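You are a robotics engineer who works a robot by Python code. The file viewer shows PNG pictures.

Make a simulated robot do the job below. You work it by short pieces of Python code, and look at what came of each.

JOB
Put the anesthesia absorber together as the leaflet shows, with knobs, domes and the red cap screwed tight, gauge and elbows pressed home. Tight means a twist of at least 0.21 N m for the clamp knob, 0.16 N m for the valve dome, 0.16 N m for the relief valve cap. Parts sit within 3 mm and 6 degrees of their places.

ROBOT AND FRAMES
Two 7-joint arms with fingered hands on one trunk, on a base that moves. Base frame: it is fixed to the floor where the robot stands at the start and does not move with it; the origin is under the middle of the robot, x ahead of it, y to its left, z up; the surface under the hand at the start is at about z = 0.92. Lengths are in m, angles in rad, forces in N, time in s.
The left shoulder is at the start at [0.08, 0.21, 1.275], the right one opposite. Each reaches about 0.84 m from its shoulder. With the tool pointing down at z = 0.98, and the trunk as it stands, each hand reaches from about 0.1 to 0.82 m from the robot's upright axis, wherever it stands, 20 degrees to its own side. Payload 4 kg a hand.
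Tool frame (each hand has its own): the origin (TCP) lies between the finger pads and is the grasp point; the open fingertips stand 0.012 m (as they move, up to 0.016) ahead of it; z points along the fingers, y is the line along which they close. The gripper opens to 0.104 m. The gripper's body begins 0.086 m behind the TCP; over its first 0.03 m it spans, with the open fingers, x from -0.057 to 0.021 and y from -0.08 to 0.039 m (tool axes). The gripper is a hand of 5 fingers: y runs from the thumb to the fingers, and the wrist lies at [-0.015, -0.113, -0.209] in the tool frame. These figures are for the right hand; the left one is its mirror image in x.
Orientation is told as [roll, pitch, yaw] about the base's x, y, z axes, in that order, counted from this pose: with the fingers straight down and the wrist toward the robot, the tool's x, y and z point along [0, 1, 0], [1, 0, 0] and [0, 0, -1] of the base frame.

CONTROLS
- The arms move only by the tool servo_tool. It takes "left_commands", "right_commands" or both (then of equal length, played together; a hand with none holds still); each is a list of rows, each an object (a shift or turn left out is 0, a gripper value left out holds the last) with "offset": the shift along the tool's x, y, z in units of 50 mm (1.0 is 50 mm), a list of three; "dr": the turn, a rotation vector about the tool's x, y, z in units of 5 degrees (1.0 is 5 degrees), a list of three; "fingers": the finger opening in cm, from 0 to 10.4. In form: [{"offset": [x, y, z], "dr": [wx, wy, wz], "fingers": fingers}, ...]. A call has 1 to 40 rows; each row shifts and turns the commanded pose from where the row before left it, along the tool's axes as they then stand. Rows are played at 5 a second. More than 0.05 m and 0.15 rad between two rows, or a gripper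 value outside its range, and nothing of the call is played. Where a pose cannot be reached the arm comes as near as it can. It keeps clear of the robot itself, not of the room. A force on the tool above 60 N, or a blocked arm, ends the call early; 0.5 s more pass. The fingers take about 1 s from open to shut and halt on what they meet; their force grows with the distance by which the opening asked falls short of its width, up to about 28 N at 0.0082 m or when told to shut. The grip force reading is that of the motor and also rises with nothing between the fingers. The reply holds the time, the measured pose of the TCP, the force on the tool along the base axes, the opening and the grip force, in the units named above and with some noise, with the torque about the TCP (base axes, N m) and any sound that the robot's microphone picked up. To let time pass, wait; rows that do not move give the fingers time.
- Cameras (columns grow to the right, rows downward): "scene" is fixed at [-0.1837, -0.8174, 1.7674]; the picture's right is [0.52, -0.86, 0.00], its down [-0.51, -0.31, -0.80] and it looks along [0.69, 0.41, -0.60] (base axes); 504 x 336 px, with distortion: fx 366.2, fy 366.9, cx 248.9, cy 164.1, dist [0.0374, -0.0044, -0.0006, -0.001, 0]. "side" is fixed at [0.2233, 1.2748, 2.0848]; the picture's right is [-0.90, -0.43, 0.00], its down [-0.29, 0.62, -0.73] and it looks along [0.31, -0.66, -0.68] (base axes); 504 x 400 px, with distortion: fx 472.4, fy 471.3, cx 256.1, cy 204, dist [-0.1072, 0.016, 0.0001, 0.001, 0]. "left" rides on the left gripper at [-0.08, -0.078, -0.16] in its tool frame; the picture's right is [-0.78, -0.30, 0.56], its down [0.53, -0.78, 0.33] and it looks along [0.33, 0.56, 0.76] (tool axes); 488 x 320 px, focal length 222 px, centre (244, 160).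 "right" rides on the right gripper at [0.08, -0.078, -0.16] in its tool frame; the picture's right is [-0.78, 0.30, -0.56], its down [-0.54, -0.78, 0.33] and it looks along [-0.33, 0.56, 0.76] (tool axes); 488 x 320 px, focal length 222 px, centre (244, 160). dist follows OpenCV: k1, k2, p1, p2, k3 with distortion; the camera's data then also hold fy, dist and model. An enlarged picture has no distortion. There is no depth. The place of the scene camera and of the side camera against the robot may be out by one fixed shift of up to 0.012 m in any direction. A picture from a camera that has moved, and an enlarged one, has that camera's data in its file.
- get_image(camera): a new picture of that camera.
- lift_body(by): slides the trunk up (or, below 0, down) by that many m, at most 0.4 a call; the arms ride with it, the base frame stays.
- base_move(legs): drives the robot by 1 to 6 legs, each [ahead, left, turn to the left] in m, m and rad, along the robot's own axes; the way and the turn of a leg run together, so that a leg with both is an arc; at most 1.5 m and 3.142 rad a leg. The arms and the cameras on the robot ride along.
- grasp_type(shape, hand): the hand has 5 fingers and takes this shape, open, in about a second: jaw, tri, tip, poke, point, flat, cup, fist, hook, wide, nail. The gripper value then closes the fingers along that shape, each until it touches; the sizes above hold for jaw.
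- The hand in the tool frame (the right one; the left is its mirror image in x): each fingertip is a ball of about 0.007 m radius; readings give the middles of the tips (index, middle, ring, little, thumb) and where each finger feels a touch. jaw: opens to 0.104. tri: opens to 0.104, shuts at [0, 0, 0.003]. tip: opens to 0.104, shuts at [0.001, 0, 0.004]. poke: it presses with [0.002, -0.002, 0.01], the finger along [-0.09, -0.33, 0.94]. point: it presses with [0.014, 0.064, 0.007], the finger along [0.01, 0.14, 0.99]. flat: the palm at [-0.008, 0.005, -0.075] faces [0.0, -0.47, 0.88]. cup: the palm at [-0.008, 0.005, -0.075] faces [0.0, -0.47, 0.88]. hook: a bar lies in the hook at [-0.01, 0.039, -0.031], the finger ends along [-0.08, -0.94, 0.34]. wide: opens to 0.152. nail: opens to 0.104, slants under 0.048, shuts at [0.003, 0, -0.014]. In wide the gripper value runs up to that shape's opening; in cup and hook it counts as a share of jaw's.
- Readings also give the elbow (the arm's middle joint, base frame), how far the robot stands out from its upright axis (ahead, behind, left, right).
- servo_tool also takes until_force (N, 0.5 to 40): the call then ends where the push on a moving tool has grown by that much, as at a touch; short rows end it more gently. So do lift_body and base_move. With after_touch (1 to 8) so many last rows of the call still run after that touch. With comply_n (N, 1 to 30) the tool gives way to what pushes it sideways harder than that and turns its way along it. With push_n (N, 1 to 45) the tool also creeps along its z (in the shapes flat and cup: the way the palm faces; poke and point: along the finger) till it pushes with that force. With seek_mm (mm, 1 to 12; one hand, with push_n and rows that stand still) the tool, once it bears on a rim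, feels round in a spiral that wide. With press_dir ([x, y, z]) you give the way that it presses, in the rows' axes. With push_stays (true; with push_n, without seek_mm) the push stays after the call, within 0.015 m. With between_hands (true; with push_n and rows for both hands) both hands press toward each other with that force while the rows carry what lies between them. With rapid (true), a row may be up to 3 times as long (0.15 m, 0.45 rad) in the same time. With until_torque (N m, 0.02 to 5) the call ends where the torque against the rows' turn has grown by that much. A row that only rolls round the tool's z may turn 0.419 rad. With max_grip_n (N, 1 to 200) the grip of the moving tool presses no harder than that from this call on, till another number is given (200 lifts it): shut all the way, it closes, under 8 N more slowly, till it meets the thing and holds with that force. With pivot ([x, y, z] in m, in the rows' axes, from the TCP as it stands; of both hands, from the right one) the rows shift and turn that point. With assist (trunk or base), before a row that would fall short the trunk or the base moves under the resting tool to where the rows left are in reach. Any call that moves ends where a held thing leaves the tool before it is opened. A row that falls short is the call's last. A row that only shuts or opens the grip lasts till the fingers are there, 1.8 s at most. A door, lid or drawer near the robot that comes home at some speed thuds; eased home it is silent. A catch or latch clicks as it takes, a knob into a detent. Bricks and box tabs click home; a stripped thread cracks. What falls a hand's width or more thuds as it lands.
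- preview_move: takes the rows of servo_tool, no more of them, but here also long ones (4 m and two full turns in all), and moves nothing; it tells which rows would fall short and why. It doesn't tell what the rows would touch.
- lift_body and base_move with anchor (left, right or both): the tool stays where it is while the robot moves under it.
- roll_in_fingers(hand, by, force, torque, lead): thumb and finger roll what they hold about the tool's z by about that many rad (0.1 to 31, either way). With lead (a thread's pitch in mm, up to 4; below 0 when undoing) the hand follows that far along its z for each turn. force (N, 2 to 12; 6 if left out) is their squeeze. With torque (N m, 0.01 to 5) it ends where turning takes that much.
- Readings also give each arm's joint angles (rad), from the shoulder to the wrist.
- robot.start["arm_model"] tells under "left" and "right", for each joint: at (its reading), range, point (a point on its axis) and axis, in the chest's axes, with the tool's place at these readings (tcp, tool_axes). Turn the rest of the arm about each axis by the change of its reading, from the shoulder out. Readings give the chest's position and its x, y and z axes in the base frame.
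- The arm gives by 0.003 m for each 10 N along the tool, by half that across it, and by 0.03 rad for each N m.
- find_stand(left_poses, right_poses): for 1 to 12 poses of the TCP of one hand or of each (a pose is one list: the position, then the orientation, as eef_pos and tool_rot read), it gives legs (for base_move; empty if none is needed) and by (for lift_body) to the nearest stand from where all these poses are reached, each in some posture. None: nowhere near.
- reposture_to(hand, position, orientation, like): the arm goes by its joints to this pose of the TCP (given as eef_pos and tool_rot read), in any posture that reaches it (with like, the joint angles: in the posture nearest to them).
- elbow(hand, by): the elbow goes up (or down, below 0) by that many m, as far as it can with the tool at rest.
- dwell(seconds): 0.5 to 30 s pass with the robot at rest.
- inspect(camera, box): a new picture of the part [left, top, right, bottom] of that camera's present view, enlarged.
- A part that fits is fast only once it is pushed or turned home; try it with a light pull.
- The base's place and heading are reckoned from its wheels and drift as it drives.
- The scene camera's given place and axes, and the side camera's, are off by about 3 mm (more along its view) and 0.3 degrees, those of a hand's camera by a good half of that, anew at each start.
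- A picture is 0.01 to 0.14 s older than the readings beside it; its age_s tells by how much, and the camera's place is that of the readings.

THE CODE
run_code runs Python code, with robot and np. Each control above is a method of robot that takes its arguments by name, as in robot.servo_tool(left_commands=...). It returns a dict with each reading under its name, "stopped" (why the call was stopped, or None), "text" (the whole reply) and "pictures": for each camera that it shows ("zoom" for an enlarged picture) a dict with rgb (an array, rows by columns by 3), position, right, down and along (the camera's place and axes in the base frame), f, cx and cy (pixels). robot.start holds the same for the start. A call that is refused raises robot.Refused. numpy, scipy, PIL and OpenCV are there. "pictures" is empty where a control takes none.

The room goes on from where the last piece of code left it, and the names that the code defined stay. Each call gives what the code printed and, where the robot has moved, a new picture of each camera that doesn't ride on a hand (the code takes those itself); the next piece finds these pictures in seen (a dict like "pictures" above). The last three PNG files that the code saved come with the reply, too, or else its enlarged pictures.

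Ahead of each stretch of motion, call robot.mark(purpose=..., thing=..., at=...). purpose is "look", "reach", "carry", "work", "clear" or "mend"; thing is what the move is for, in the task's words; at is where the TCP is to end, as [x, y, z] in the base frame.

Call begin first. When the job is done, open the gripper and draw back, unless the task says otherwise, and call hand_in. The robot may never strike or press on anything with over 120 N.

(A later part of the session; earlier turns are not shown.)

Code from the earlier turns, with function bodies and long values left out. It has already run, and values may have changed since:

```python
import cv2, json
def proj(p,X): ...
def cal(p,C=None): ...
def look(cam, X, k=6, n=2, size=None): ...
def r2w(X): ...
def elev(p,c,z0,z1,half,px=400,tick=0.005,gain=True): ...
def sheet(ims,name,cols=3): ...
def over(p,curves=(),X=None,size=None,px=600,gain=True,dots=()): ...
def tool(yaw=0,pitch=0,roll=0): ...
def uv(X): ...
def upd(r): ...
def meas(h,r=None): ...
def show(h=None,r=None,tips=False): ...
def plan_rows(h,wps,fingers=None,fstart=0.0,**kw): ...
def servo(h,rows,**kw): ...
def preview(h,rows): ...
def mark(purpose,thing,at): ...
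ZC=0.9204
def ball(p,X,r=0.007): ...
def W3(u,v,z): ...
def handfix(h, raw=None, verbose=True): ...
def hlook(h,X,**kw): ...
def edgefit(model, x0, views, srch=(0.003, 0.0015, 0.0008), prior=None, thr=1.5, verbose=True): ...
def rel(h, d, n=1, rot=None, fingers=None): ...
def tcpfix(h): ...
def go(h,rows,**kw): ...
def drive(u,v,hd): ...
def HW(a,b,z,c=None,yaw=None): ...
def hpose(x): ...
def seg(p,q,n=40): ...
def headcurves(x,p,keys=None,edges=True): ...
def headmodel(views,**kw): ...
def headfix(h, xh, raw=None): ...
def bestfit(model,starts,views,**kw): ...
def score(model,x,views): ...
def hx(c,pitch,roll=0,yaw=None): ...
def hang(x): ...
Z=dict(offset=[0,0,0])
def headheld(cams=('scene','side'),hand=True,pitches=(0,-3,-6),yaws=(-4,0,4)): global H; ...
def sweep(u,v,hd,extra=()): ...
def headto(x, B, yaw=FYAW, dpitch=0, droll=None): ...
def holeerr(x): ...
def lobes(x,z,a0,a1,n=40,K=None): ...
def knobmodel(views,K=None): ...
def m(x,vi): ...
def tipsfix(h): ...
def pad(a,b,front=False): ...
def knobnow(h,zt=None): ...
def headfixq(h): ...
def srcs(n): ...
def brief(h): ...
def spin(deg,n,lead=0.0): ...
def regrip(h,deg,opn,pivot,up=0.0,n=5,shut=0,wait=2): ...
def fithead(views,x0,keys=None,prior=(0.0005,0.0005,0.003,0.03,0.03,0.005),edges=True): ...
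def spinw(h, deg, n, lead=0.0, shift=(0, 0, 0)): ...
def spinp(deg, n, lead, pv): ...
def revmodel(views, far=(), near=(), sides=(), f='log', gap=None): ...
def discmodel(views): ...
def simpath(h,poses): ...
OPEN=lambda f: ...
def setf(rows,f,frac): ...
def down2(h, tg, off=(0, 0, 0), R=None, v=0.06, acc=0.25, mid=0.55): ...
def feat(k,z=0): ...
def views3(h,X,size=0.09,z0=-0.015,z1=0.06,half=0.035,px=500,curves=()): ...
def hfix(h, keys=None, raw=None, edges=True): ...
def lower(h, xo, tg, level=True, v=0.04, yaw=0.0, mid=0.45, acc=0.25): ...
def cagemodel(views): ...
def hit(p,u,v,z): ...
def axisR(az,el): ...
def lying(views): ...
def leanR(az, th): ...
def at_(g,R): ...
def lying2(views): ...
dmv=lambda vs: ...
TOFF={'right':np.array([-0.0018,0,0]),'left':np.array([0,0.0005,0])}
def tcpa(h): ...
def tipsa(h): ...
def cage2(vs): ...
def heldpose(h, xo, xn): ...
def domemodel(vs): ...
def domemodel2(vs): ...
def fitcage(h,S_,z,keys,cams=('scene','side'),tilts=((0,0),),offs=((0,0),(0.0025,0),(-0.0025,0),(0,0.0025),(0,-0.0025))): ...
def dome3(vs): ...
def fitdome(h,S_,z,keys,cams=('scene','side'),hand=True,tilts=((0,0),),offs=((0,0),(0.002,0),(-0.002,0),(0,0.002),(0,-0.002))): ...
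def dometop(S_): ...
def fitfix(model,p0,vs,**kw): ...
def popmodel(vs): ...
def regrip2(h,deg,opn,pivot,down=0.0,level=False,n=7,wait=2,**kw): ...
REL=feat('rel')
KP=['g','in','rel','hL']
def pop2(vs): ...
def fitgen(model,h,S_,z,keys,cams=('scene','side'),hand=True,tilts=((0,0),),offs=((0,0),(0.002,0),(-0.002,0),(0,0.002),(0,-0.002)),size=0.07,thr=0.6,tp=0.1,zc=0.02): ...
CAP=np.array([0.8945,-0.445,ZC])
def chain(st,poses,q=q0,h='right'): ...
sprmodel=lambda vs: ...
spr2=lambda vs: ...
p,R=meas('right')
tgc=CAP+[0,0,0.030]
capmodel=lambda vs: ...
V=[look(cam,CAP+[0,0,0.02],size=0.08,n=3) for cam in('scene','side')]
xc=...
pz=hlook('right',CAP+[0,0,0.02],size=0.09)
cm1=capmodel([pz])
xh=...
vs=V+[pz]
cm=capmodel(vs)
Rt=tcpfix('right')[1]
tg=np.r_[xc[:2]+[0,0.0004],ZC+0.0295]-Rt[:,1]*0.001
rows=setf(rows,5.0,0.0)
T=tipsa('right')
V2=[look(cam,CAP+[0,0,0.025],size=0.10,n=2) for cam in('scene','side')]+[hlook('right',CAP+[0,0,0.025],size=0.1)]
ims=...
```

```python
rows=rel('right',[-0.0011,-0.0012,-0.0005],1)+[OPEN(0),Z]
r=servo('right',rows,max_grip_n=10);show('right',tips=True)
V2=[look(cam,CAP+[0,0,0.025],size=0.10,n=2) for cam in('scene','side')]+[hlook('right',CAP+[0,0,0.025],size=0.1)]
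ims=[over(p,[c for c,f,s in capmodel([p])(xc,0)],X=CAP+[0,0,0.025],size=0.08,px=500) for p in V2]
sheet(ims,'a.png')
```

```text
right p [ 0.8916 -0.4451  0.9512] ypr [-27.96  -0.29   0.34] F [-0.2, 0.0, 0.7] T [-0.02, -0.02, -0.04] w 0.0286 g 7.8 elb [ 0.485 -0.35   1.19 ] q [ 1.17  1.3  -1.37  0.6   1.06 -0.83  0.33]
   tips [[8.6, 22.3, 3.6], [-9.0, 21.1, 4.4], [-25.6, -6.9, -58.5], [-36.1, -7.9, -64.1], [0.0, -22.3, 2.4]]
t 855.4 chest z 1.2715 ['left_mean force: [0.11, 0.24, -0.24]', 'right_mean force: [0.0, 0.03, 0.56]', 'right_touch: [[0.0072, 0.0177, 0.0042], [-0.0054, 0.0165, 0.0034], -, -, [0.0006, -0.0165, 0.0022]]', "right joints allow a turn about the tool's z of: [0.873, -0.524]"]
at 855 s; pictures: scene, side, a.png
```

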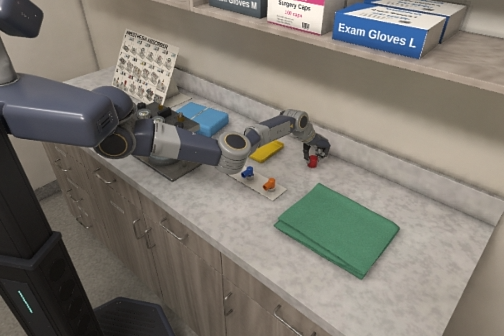

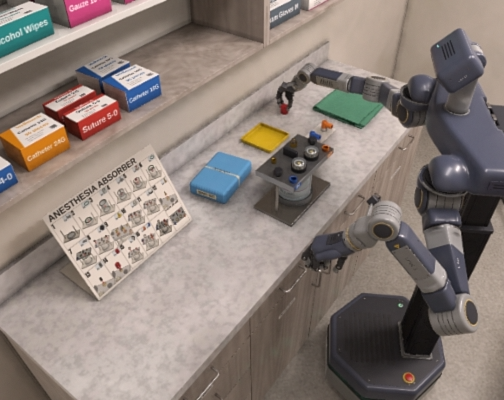

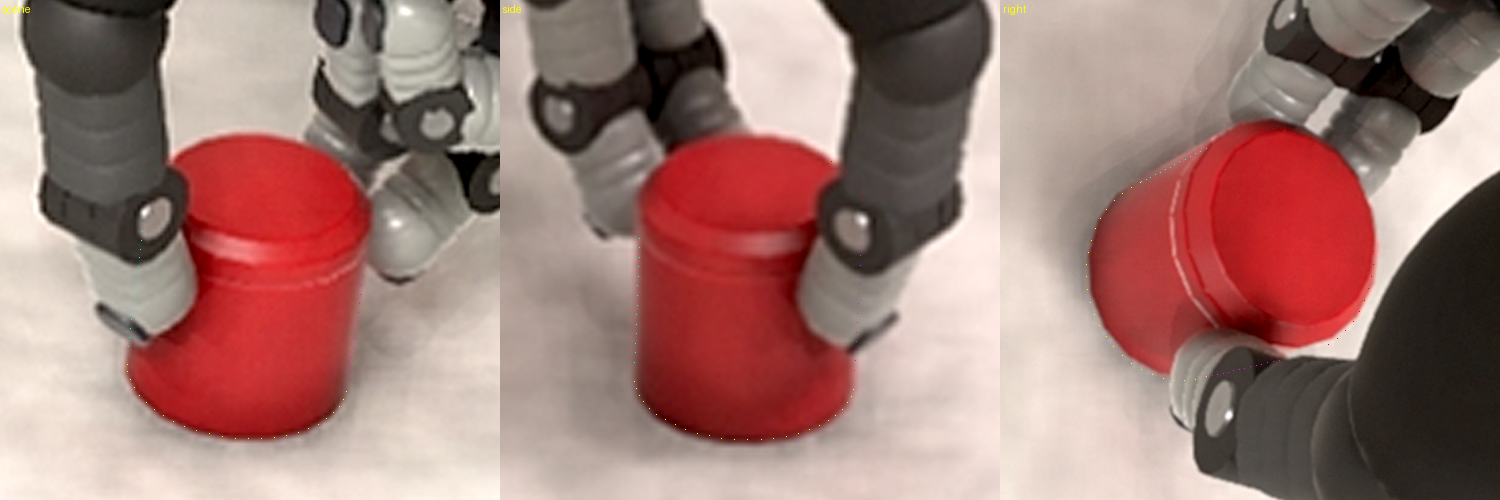

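```python
p,R=meas('right')
mark('carry','red cap',REL+[0,0,0.035])
hv=np.array([0.6815,-0.0055,1.161])
rows,poses=plan_rows('right',[(p+[-0.002,0.002,0.045],tool(-28)),([0.80,-0.30,1.11],tool(15)),([0.72,-0.12,1.18],tool(80)),(hv+[0.002,-0.006,0.016],tool(142)),(hv,tool(150))],v=0.2,w=0.68,acc=0.35)
sp=simpath('right',poses)
print(len(rows),preview('right',rows),max(np.linalg.norm(r_['dr']) for r_ in rows)*5)
for (p_,R_),(ok,q,P) in list(zip(poses,sp))[::3]: print(ok,np.round(p_,3),np.round(q,2),'elb',np.round(P[3],3),'wr',np.round(P[5],3))
```

```text
29 every row is in reach 7.536089394148852
True [ 0.891 -0.445  0.96 ] [ 1.16  1.31 -1.36  0.59  1.07 -0.84  0.32] elb [ 0.489 -0.349  1.192] wr [ 0.783 -0.405  1.169]
True [ 0.871 -0.417  1.044] [ 1.29  1.42 -1.33  0.88  1.12 -1.03  0.31] elb [ 0.461 -0.376  1.223] wr [ 0.76  -0.39   1.254]
True [ 0.824 -0.343  1.09 ] [ 1.44  1.43 -1.27  1.22  1.31 -1.16  0.04] elb [ 0.422 -0.397  1.225] wr [ 0.711 -0.36   1.299]
True [ 0.786 -0.273  1.124] [ 1.47  1.45 -1.19  1.37  1.52 -1.29 -0.24] elb [ 0.415 -0.4    1.228] wr [ 0.689 -0.333  1.334]
True [ 0.755 -0.205  1.157] [ 1.4   1.48 -1.12  1.42  1.71 -1.43 -0.48] elb [ 0.434 -0.394  1.237] wr [ 0.688 -0.298  1.366]
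True [ 0.73  -0.145  1.177] [ 1.28  1.51 -1.07  1.4   1.86 -1.57 -0.7 ] elb [ 0.467 -0.376  1.245] wr [ 0.703 -0.257  1.387]
True [ 0.711 -0.095  1.18 ] [ 1.12  1.52 -1.07  1.34  1.97 -1.7  -0.93] elb [ 0.504 -0.349  1.248] wr [ 0.729 -0.208  1.389]
True [ 0.696 -0.051  1.179] [ 0.94  1.54 -1.08  1.24  2.03 -1.84 -1.18] elb [ 0.542 -0.31   1.253] wr [ 0.757 -0.148  1.389]
True [ 0.685 -0.017  1.178] [ 0.77  1.58 -1.14  1.12  2.09 -1.98 -1.45] elb [ 0.571 -0.267  1.268] wr [ 0.778 -0.085  1.387]
True [ 0.682 -0.006  1.164] [ 0.71  1.66 -1.33  1.07  2.2  -1.98 -1.68] elb [ 0.577 -0.253  1.295] wr [ 0.787 -0.052  1.373]
at 855 s; pictures: scene, side
```

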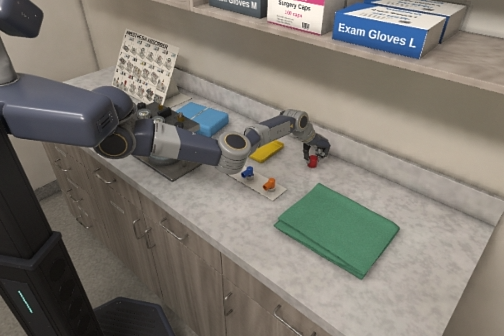

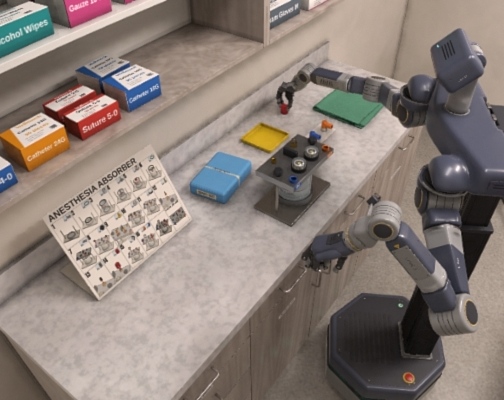

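```python
ims=[]
for cam in('scene','side'):
    p=look(cam,W3(0.78,0.1,1.35),k=1.0,n=1) if False else dict(robot.get_image(camera=cam)['pictures'][cam]);p['cam']=cam
    q=cal(p);im=cv2.resize(p['rgb'],None,fx=2,fy=2,interpolation=cv2.INTER_CUBIC)
    for (u_,z_,col) in((0.78,1.42,(255,0,0)),(0.78,1.445,(0,255,0))):
        L=np.array([W3(u_,v_,z_) for v_ in np.arange(-0.9,1.2,0.02)]);uvp=proj(q,L)*2+0.5
        for a in uvp: cv2.circle(im,(int(a[0]),int(a[1])),1,col,-1)
    a=proj(q,W3(0.78,0.1,1.42))*2;cv2.circle(im,(int(a[0]),int(a[1])),5,(0,0,255),1)
    ims.append(im)
sheet(ims,'a.png',cols=1)
```

```text
at 855 s; pictures: a.png
```

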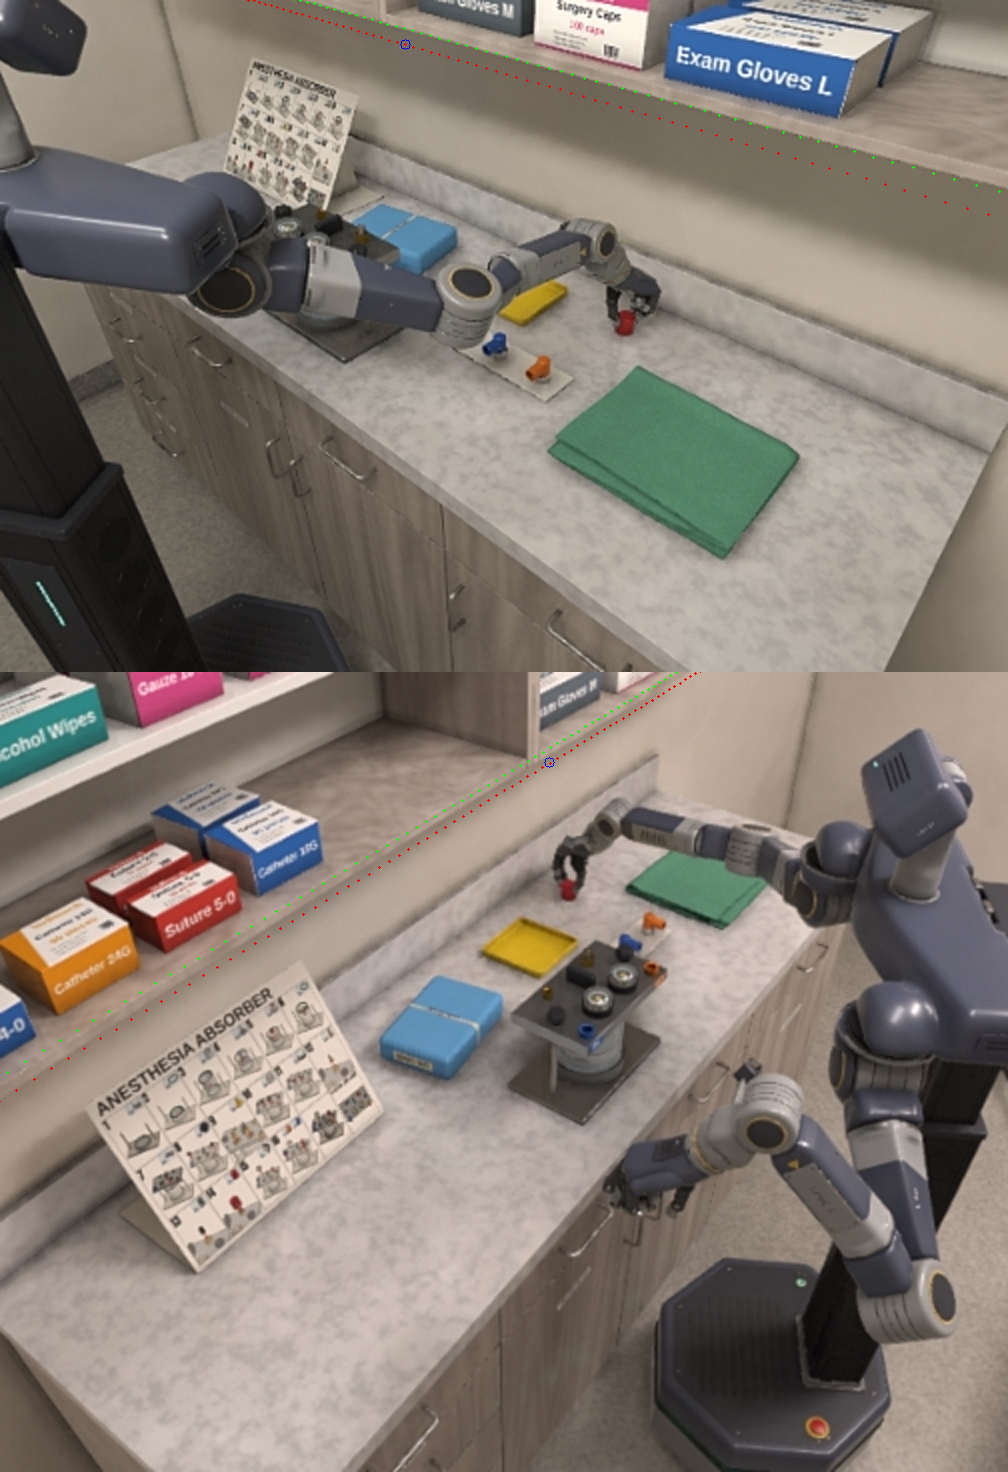

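```python
p,R=meas('right')
hv=np.array([0.6825,-0.0055,1.160])
rows,poses=plan_rows('right',[(p+[-0.002,0.002,0.045],tool(-28)),([0.80,-0.30,1.10],tool(8)),([0.715,-0.11,1.172],tool(62)),(hv+[0.002,-0.008,0.012],tool(91)),(hv,tool(95))],v=0.2,w=0.6,acc=0.35)
sp=simpath('right',poses)
def shelfgap(P): 
    u_=uv(P)[0];return np.hypot(max(0,0.78-u_),max(0,1.42-P[2]))
print(len(rows),min(shelfgap(P[5]) for ok,q,P in sp))
r=go('right',rows+[Z]);show('right',tips=True)
V,ims=views3('right',REL+[0,0,0.02],size=0.10,z0=-0.022,z1=0.058,half=0.04)
sheet(ims,'a.png')
```

```text
24 0.07742176447811606
right p [ 0.6833 -0.0052  1.1601] ypr [94.65 -0.17  0.63] F [-0.3, 0.2, 0.5] T [-0.02, -0.01, -0.02] w 0.0272 g 9.9 elb [ 0.531 -0.324  1.241] q [ 1.    1.51 -1.12  1.5   1.95 -1.56 -0.75]
   tips [[8.7, 20.5, 4.3], [-8.3, 21.6, 3.0], [-25.0, -5.0, -64.6], [-36.8, -6.2, -71.1], [0.5, -22.1, 2.8]]
t 861.4 chest z 1.2677 ['right_touch: [[0.008, 0.0179, 0.0035], [-0.0067, 0.0172, 0.0022], -, -, [0.0003, -0.0169, 0.0025]]', "right joints allow a turn about the tool's z of: [1.222, -1.222]"]
at 861 s; pictures: scene, side, a.png
```

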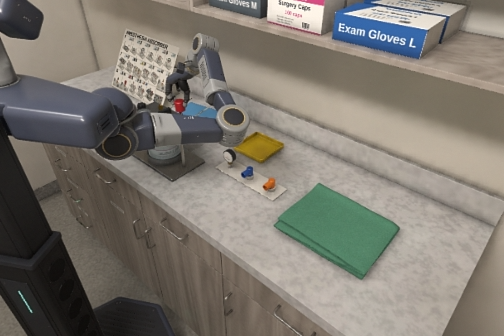

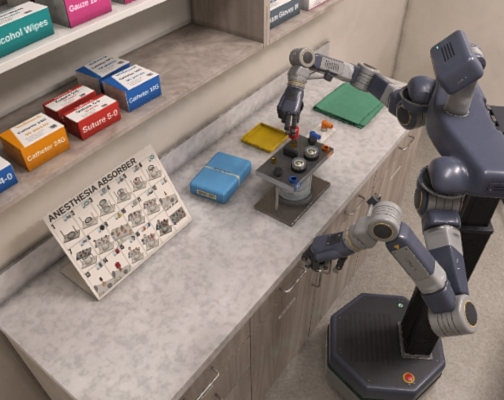

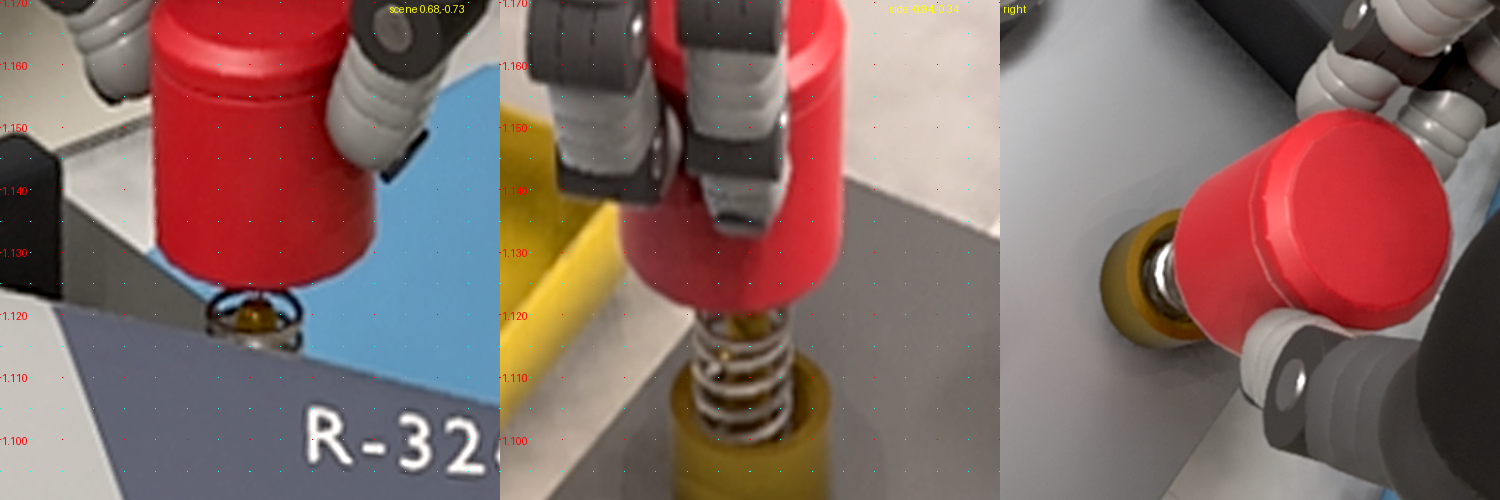

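```python
x=fitgen(capmodel,'right',REL,[0.040,0.041],['rel','hL','hR'] if False else KP,cams=('scene','side'),zc=0.045,tp=0.05,size=0.08,offs=((0.003,0),(0.002,0.001),(0.003,-0.001),(0.004,0.001)))
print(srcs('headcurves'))
```

```text
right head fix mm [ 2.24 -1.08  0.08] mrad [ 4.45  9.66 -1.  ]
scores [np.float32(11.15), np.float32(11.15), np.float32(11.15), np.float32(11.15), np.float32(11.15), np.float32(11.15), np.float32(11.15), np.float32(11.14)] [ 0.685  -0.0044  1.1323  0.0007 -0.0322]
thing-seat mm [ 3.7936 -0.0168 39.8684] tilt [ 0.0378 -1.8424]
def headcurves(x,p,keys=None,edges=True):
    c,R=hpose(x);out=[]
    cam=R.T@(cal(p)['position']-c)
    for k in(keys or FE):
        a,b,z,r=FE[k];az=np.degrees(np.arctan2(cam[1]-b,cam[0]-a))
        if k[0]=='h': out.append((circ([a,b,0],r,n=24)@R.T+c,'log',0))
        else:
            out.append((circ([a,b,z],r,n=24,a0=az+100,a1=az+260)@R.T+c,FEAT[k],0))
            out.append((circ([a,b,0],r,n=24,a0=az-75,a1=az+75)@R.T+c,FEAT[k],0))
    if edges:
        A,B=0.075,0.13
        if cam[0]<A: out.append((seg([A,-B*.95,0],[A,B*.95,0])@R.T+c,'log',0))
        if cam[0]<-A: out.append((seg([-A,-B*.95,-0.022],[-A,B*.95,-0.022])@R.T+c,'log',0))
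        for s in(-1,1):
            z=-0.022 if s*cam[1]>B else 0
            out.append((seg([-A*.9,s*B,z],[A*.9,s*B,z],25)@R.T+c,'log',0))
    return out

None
at 861 s; pictures: a.png
```

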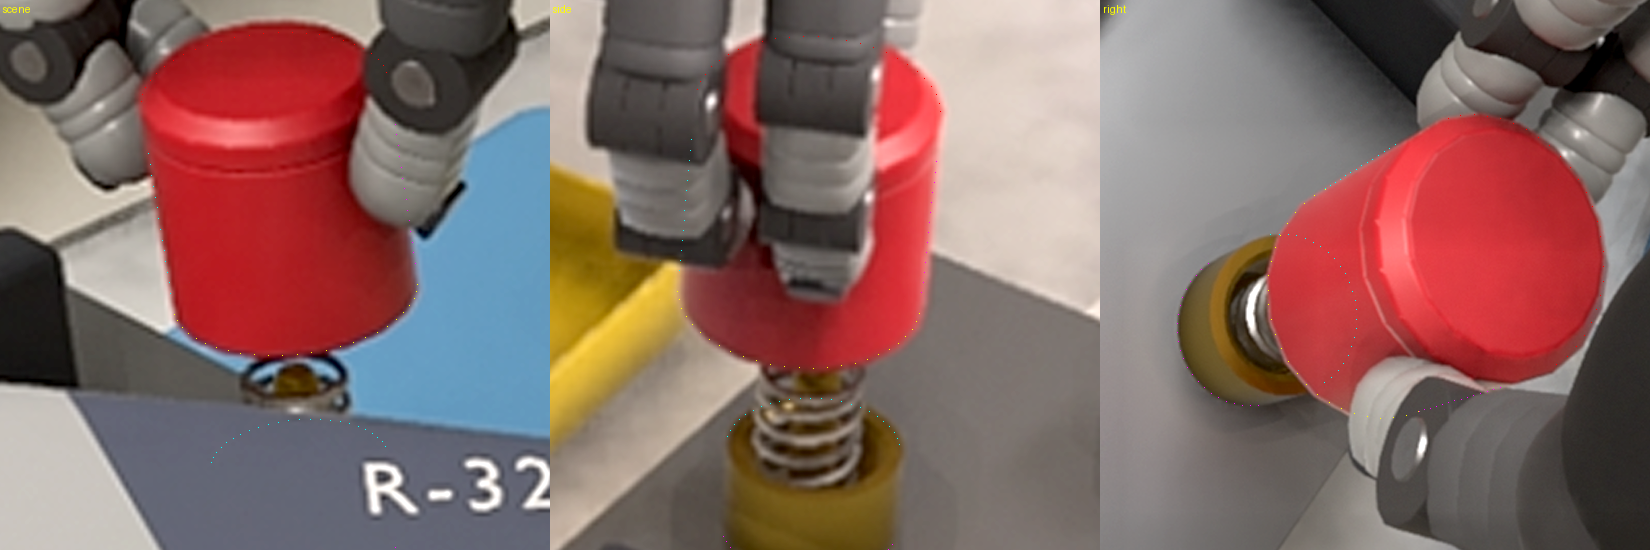

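```python
rows=lower('right',x,REL+[0,0,0.0165],level=True,v=0.04,mid=0.35)
r=go('right',rows+[Z,Z]);brief('right')
x=fitgen(capmodel,'right',REL,[0.016,0.017],KP,cams=('side',),zc=0.025,tp=0.03,size=0.08,offs=((0,0),(0.001,0.001),(-0.001,-0.001),(0.001,-0.001)))
V,ims=views3('right',REL,size=0.10,z0=-0.01,z1=0.06,half=0.035)
sheet(ims,'b.png')
```

```text
right [ 0.6831 -0.0057  1.1368] [94.7  0.   1.9] F [-0.5, -0.9, 0.3] T [-0.03, 0.01, 0.02] w 0.0269 g 9.4 t 862.7 | None []
right head fix mm [ 0.74 -0.09  1.35] mrad [-0.01  5.47 -2.48]
scores [np.float32(10.93), np.float32(10.92), np.float32(10.92), np.float32(10.92), np.float32(10.92), np.float32(10.92), np.float32(10.91), np.float32(10.91)] [ 0.6828 -0.0044  1.1089 -0.0141 -0.0138]
thing-seat mm [ 1.589  -0.0535 16.4606] tilt [-0.8104 -0.7921]
at 863 s; pictures: scene, side, a.png, b.png
```

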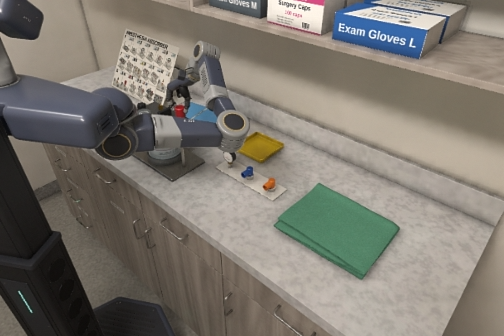

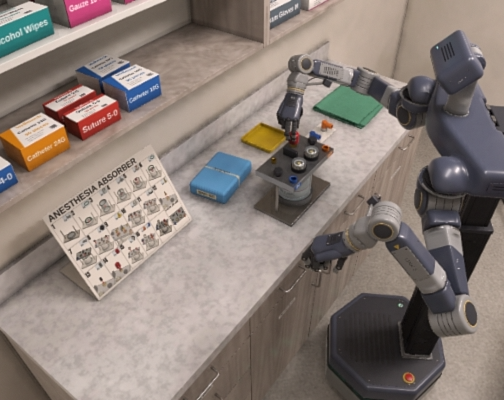

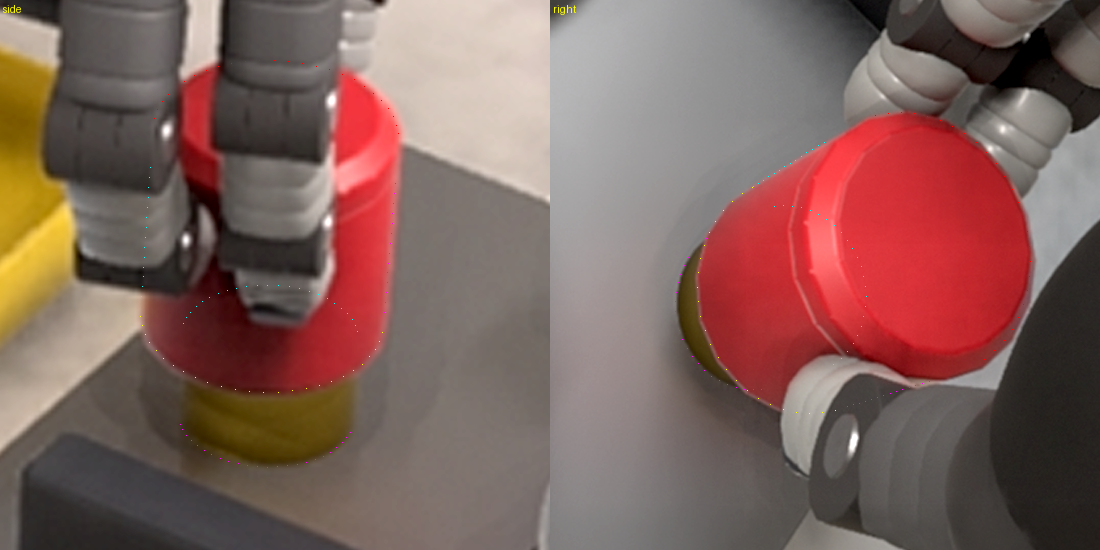

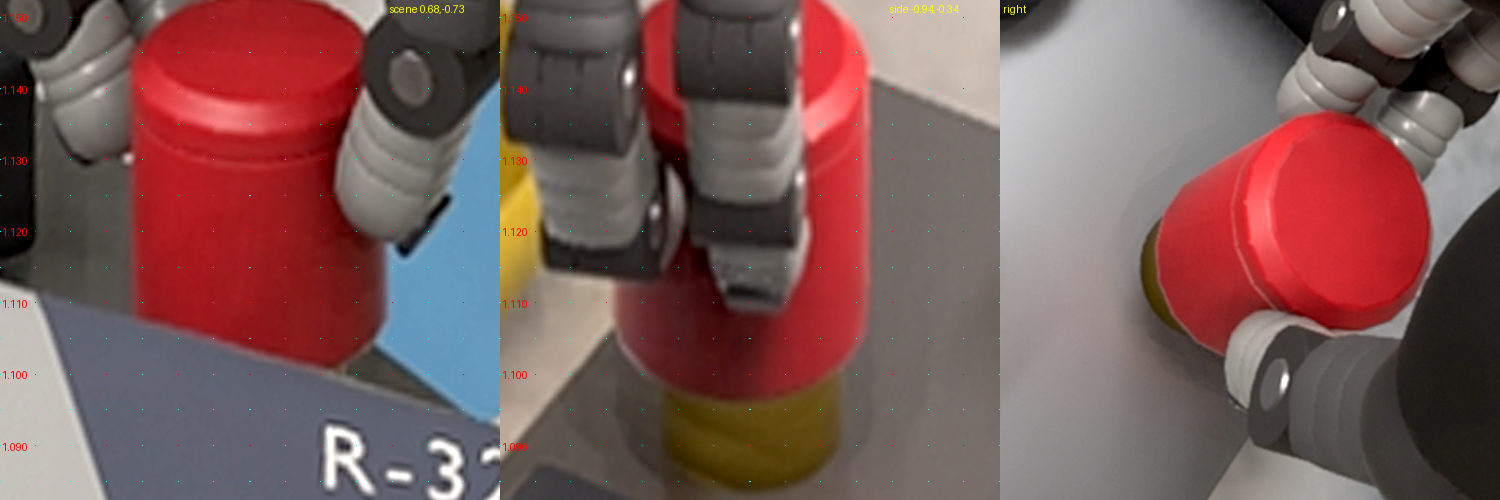

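```python
rows=rel('right',[-0.0016,0,-0.001],1)+[Z,Z]
r=servo('right',rows);brief('right')
x=fitgen(capmodel,'right',REL,[0.015,0.016],KP,cams=('scene','side'),zc=0.025,tp=0.03,size=0.08,offs=((0,0),(0.001,0.001),(-0.001,-0.001),(0.001,-0.001)))
```

```text
right [ 0.6801 -0.0052  1.1358] [94.7 -0.1  1.8] F [0.9, 0.5, -1.0] T [0.01, 0.02, 0.04] w 0.0268 g 9.9 t 863.4 | None []
right head fix mm [ 1.26 -1.13 -0.02] mrad [ 1.68 12.55  0.64]
scores [np.float32(10.57), np.float32(10.56), np.float32(10.52), np.float32(10.52), np.float32(10.52), np.float32(10.52), np.float32(10.51), np.float32(10.5)] [ 0.6802 -0.0046  1.1078 -0.0082  0.011 ]
thing-seat mm [-0.9886 -0.2638 15.2998] tilt [-0.4678  0.6299]
at 863 s; pictures: scene, side, a.png
```

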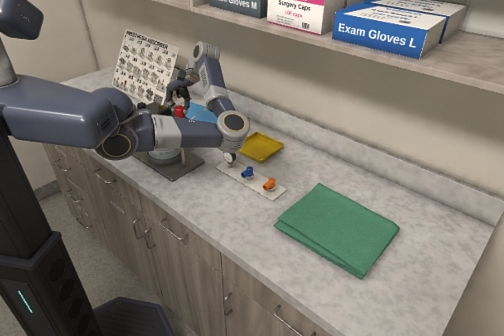

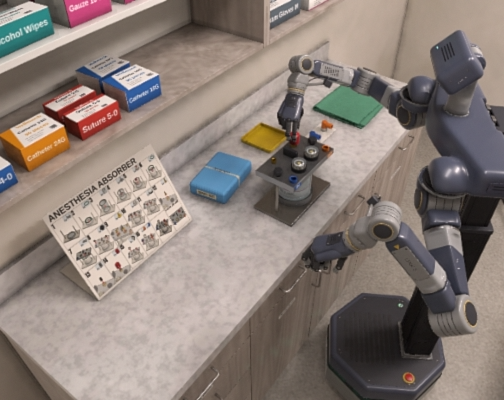

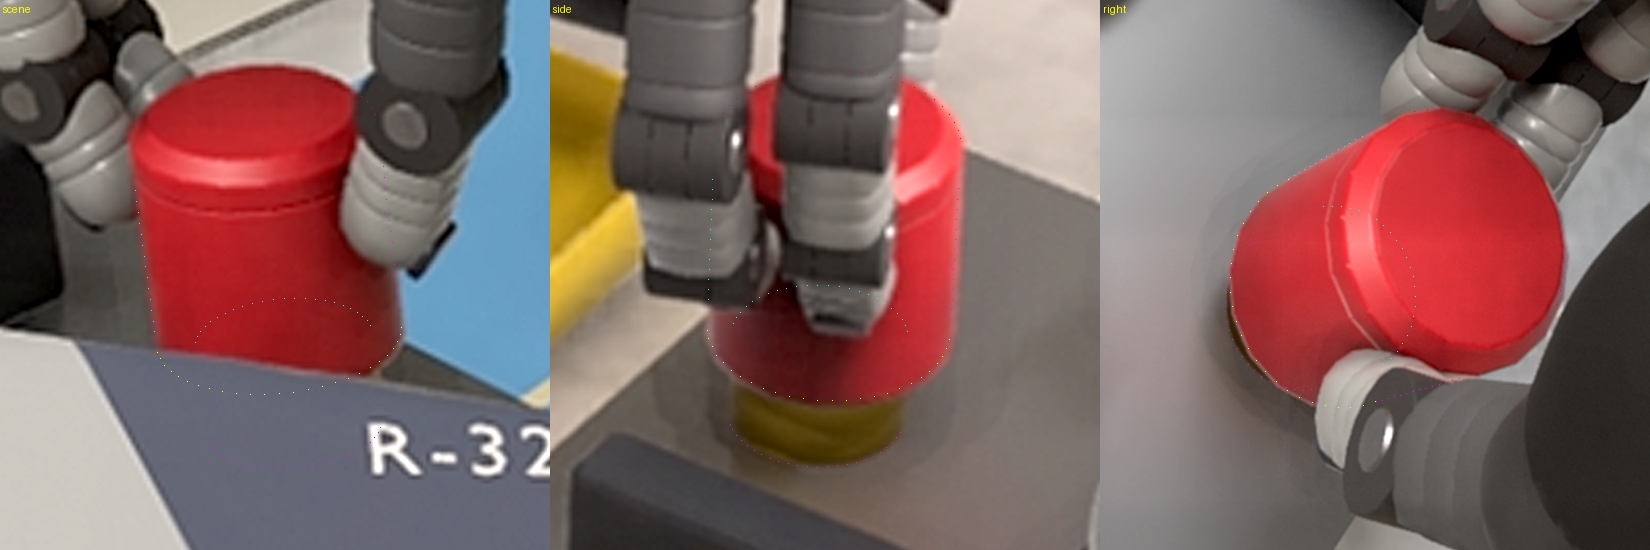

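```python
rows=rel('right',[0.0007,0.0002,-0.0005],1)+rel('right',[0,0,-0.014],7)
r=servo('right',rows,until_force=3.0);brief('right')
x=fitgen(capmodel,'right',REL,[meas('right')[0][2]-1.1358+0.0153+d for d in(0,0.001)],KP,cams=('scene','side'),zc=0.025,tp=0.03,size=0.08,offs=((0,0),(0.001,0.001),(-0.001,-0.001),(0.001,-0.001)))
```

```text
right [ 0.681  -0.0042  1.1271] [94.7 -0.1  1.7] F [-0.1, 0.0, 0.2] T [0.02, -0.02, 0.0] w 0.0261 g 10.2 t 865.4 | stopped in row 7 (right hand): the force on the tool changed by as much as was asked; the commanded pose now lies on the row's line, as far along as the tool got []
right head fix mm [1.49 2.39 4.86] mrad [-17.34  12.17  -2.55]
scores [np.float32(8.85), np.float32(8.82), np.float32(8.26), np.float32(8.0), np.float32(7.99), np.float32(7.99), np.float32(7.98), np.float32(7.97)] [ 0.6813 -0.0039  1.1005 -0.026  -0.0349]
thing-seat mm [0.151  0.4326 8.0607] tilt [-1.4872 -2.0004]
at 865 s; pictures: scene, side, a.png
```

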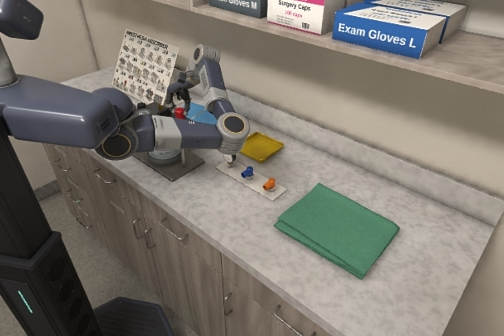

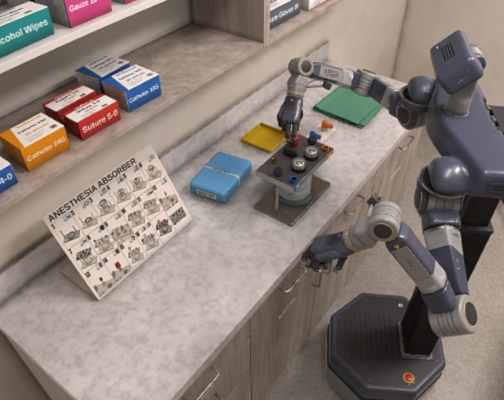

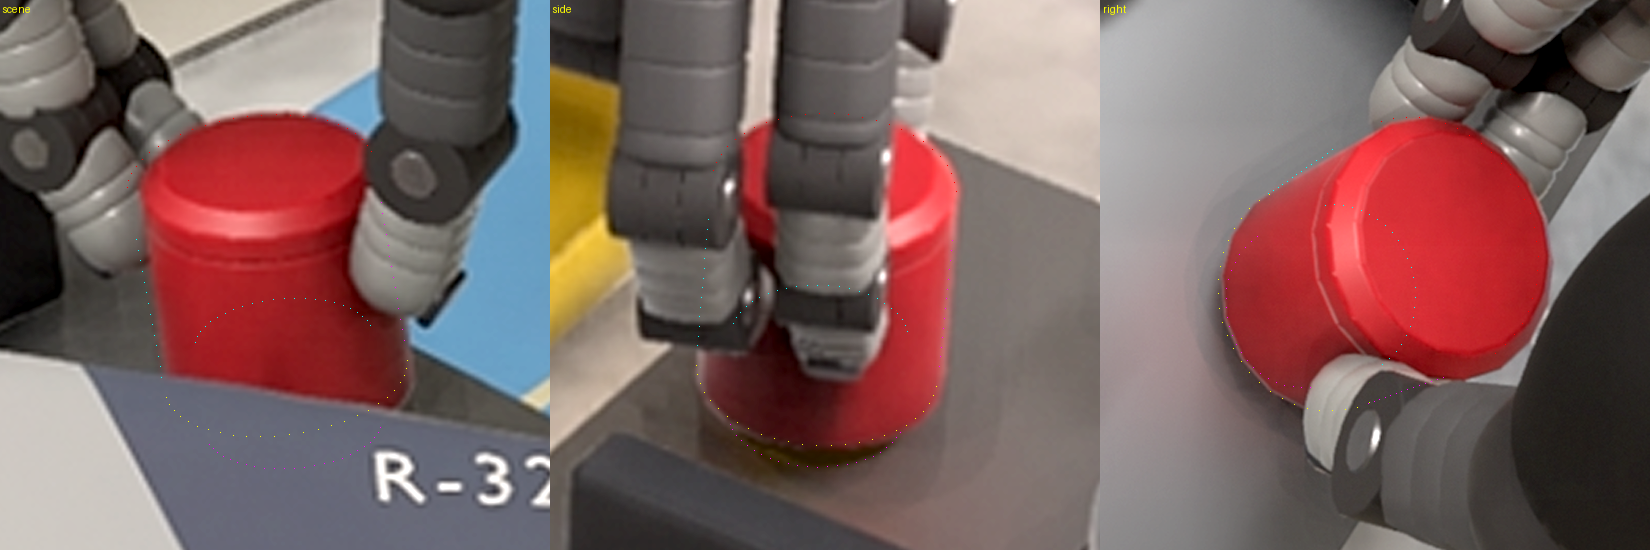

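```python
PV=[0.0018,-0.001,0]
def vspin(h,deg,n):
    p,R=meas(h);ax=R.T@np.array([0,0,-1.])
    return [dict(offset=[0,0,0],dr=[float(v) for v in ax*deg/n/5]) for _ in range(n)]
mark('work','red cap',REL+[0,0,0.03])
r=servo('right',vspin('right',70,9),push_n=3,until_torque=0.15,pivot=PV,max_grip_n=12);brief('right')
KQ=['g','in','hL']
def capfit(z0,cams=('scene','side')):
    V=[look(cam,REL+[0,0,0.022],size=0.085,n=3) for cam in cams];cm=capmodel(V)
    x=bestfit(cm,[np.r_[REL+[0,0,z0+d],0,0] for d in(-0.001,0,0.001)],V,prior=[0.0005,0.0005,0.003,0.02,0.02],thr=0.6,srch=(0.0015,0.001,0.0008))
    print('cap-seat mm',(x[:3]-REL)*1000,'tilt',np.degrees(x[3:]))
    ph=look('right',REL+[0,0,0.022],size=0.085)
    sheet([over(p,[c for c,f,s in cm(x,i)],X=REL+[0,0,0.022],size=0.08,px=480) for i,p in enumerate(V)]+[over(ph,[],X=REL+[0,0,0.022],size=0.08,px=480)],'a.png');return x
x=capfit(0.007,('side',))
```

```text
right [ 0.6807 -0.0063  1.1262] [24.9  0.1  1.9] F [-0.7, 1.6, 0.8] T [0.02, -0.06, 0.0] w 0.0285 g 12.0 t 867.6 | None []
scores [np.float32(12.81), np.float32(12.81), np.float32(12.8)] [ 0.681  -0.0044  1.101  -0.1189 -0.0421]
cap-seat mm [-0.2006 -0.0131  8.5654] tilt [-6.8103 -2.4102]
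at 868 s; pictures: scene, side, a.png
```

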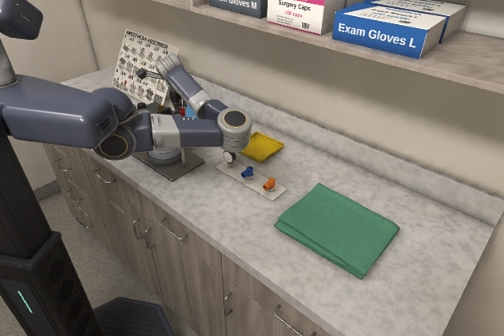

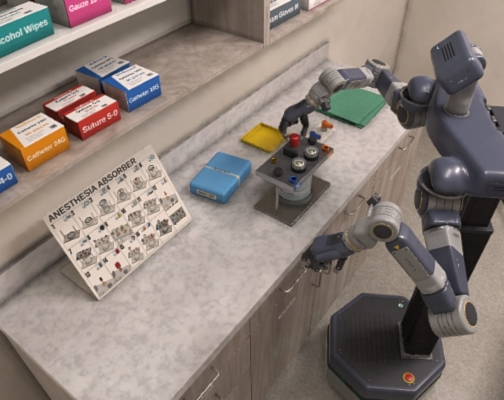

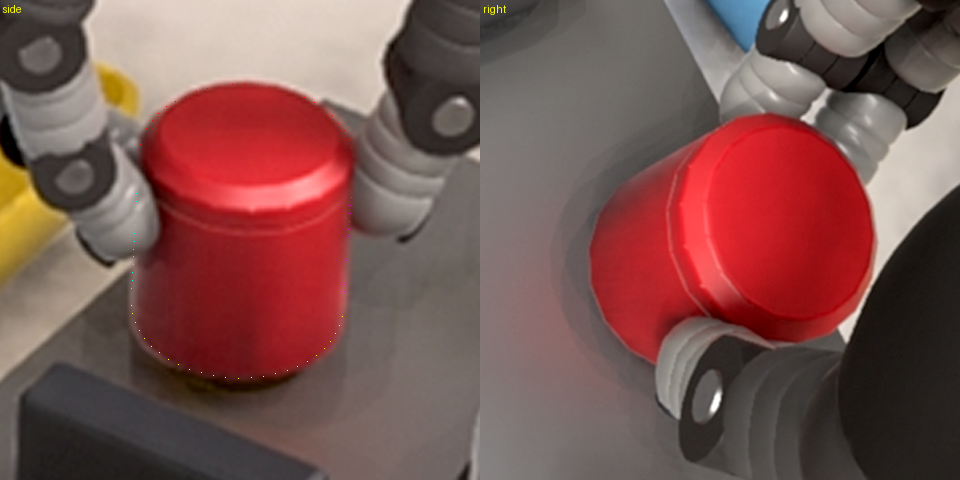

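```python
print(preview('right',[dict(offset=[0,0,0],dr=[0,0,-135/7/5])]*7))
r=regrip2('right',130,4.6,PV,down=0.0,level=True,n=6,wait=1,max_grip_n=12);show('right',tips=True)
print(uv(r2w(r['right_elbow'])))
x=capfit(0.007)
```

```text
every row is in reach
right p [ 0.68   -0.0047  1.1249] ypr [154.59   0.     0.46] F [0.8, -0.9, -0.5] T [0.02, -0.03, -0.02] w 0.0286 g 12.0 elb [ 0.58  -0.253  1.287] q [ 0.7   1.64 -1.41  1.1   2.19 -1.95 -1.78]
   tips [[9.1, 19.6, 3.8], [-8.8, 19.6, 4.2], [-24.9, -7.0, -58.7], [-36.7, -7.5, -65.8], [0.3, -24.4, 2.6]]
t 872.0 chest z 1.2667 ['left_mean force: [-0.3, -0.43, -0.02]', 'right_mean force: [-0.13, -0.65, 0.27]', 'right_touch: [[0.0076, 0.0154, 0.0045], [-0.0079, 0.0149, 0.0035], -, -, [-0.0013, -0.0182, 0.0028]]', "right joints allow a turn about the tool's z of: [1.396, -0.524]"]
[ 0.6183 -0.1341]
scores [np.float32(4.97), np.float32(4.97), np.float32(4.97)] [ 0.6803 -0.0044  1.1    -0.0556 -0.0033]
cap-seat mm [-0.8786 -0.0935  7.5605] tilt [-3.1883 -0.1917]
at 872 s; pictures: scene, side, a.png
```

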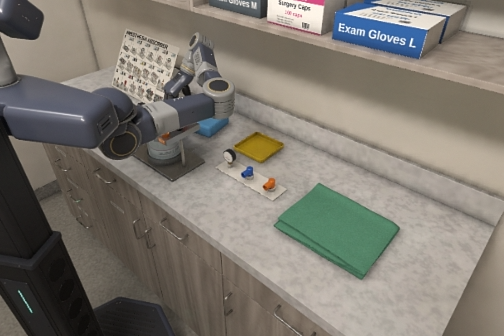

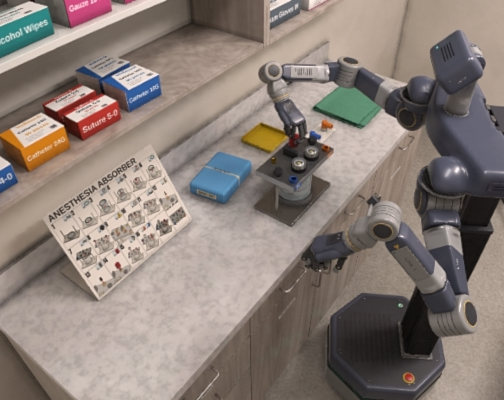

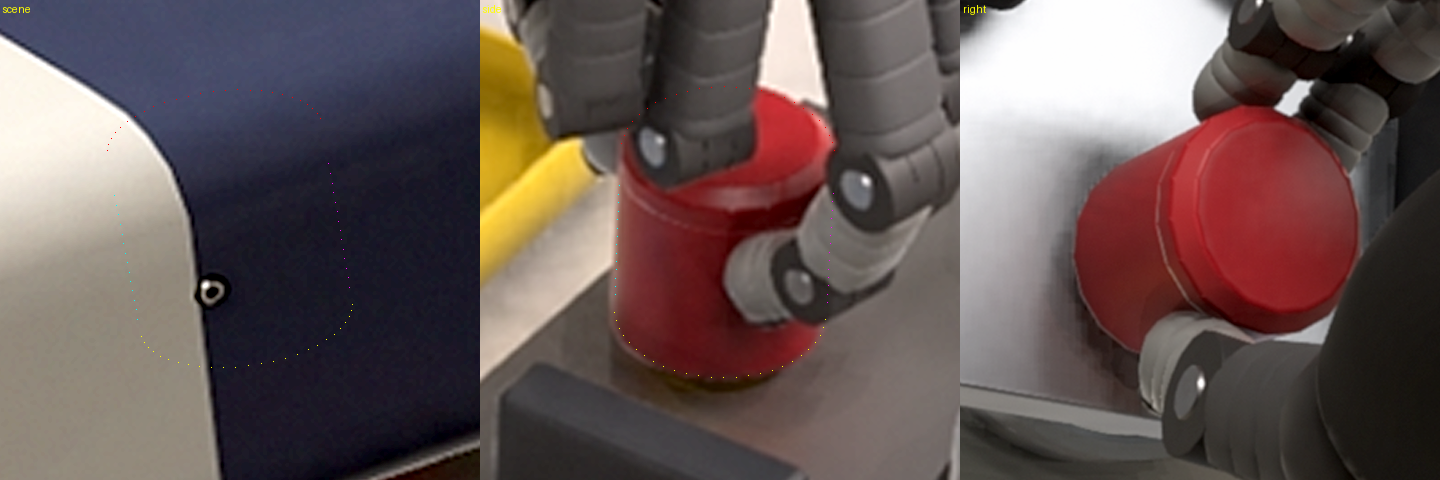

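```python
print(preview('right',spinp(135,9,0,PV)))
r=servo('right',spin(135,9),pivot=PV,until_torque=0.12);show('right',tips=True)
x=capfit(0.007,('side',))
```

```text
every row is in reach
right p [ 0.6801 -0.0051  1.1252] ypr [19.83  0.    0.  ] F [-0.4, 4.2, 0.2] T [0.05, -0.01, 0.0] w 0.0271 g 11.7 elb [ 0.5   -0.35   1.313] q [ 1.13  1.74 -1.39  2.03  1.28 -1.26  0.97]
   tips [[9.1, 19.6, 3.8], [-9.7, 20.5, 3.5], [-25.4, -4.9, -65.8], [-36.6, -4.8, -69.9], [0.1, -23.7, 3.0]]
t 874.2 chest z 1.2665 ['right_touch: [[0.0079, 0.016, 0.0044], [-0.0057, 0.016, 0.0036], -, -, [-0.0007, -0.0184, 0.0032]]', "right joints allow a turn about the tool's z of: [0.0, -2.793]"]
scores [np.float32(12.88), np.float32(12.88), np.float32(12.87)] [ 0.681  -0.0044  1.1004 -0.127  -0.0447]
cap-seat mm [-0.1705 -0.0552  7.9163] tilt [-7.2793 -2.562 ]
at 874 s; pictures: scene, side, a.png
```

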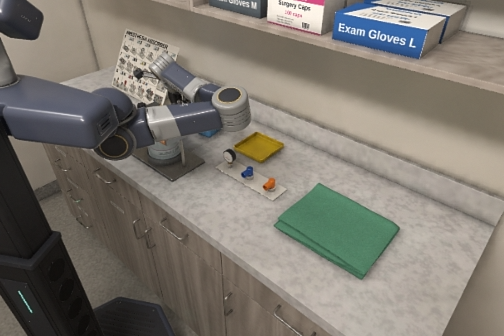

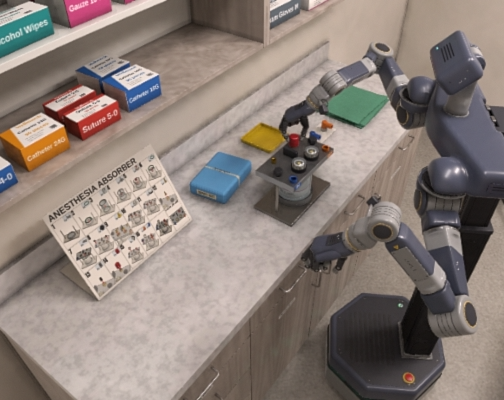

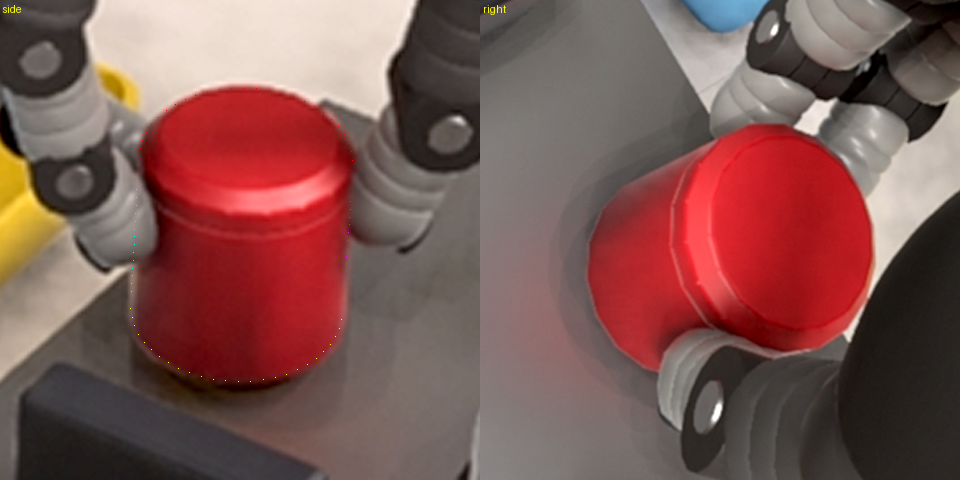

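```python
PV=[0.0005,0,0]
def capz():
    V=[look('side',REL+[0,0,0.022],size=0.085,n=2)]
    cm=revmodel(V,near=[(0.0177,0.0003)],f='red');m=lambda x,vi:cm(np.r_[REL[:2]+[x[0],0],REL[2]+x[1]],vi)
    best=max(((score(m,xx,V),xx) for xx in(edgefit(m,[0,z],V,srch=(0.0012,0.0008),prior=[0.0005,0.003],thr=0.6,verbose=False) for z in(0.001,0.003,0.005,0.007))),key=lambda t:t[0])
    return best[1]*1000,V[0]
print(capz()[0])
def stroke(deg=138,shift=None,tq=0.12):
    rows=[OPEN(4.6)]
    if shift is not None: rows+=rel('right',shift,1)
    rows+=[dict(offset=[0,0,0],dr=[0,0,-deg/6/5])]*6+[OPEN(0),Z]
    servo('right',rows,pivot=PV);brief('right')
    r=servo('right',spin(deg,8),pivot=PV,until_torque=tq);brief('right');print('   cap',capz()[0]);return r
r=stroke(shift=[0,0.0012,0])
if not r['stopped']: r=stroke()
x=capfit(0.006,('side',))
```

```text
[-0.4248  5.9448]
right [ 0.679  -0.0033  1.1252] [158.   -0.4   0.1] F [0.5, -0.5, 0.0] T [0.03, -0.01, 0.02] w 0.0281 g 11.4 t 878.8 | None []
right [ 0.6802 -0.0057  1.1253] [19.8 -0.2  0.2] F [-0.7, 1.4, 0.1] T [0.02, -0.04, 0.04] w 0.0281 g 12.5 t 880.9 | None []
   cap [-0.4535  5.1677]
right [ 0.681  -0.0044  1.1249] [157.7  -0.2   0.3] F [-0.6, 0.4, 0.2] T [-0.01, 0.0, -0.01] w 0.0283 g 12.2 t 885.3 | None []
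right [ 0.6805 -0.0049  1.1246] [20.   0.2  0.1] F [-0.6, 1.2, 0.4] T [-0.01, 0.01, 0.04] w 0.028 g 11.7 t 887.4 | None []
   cap [-0.3994  4.4169]
scores [np.float32(12.84), np.float32(12.81), np.float32(12.8)] [ 0.6809 -0.0044  1.0988 -0.1219 -0.0277]
cap-seat mm [-0.2389 -0.0339  6.3182] tilt [-6.9826 -1.5845]
at 887 s; pictures: scene, side, a.png
```

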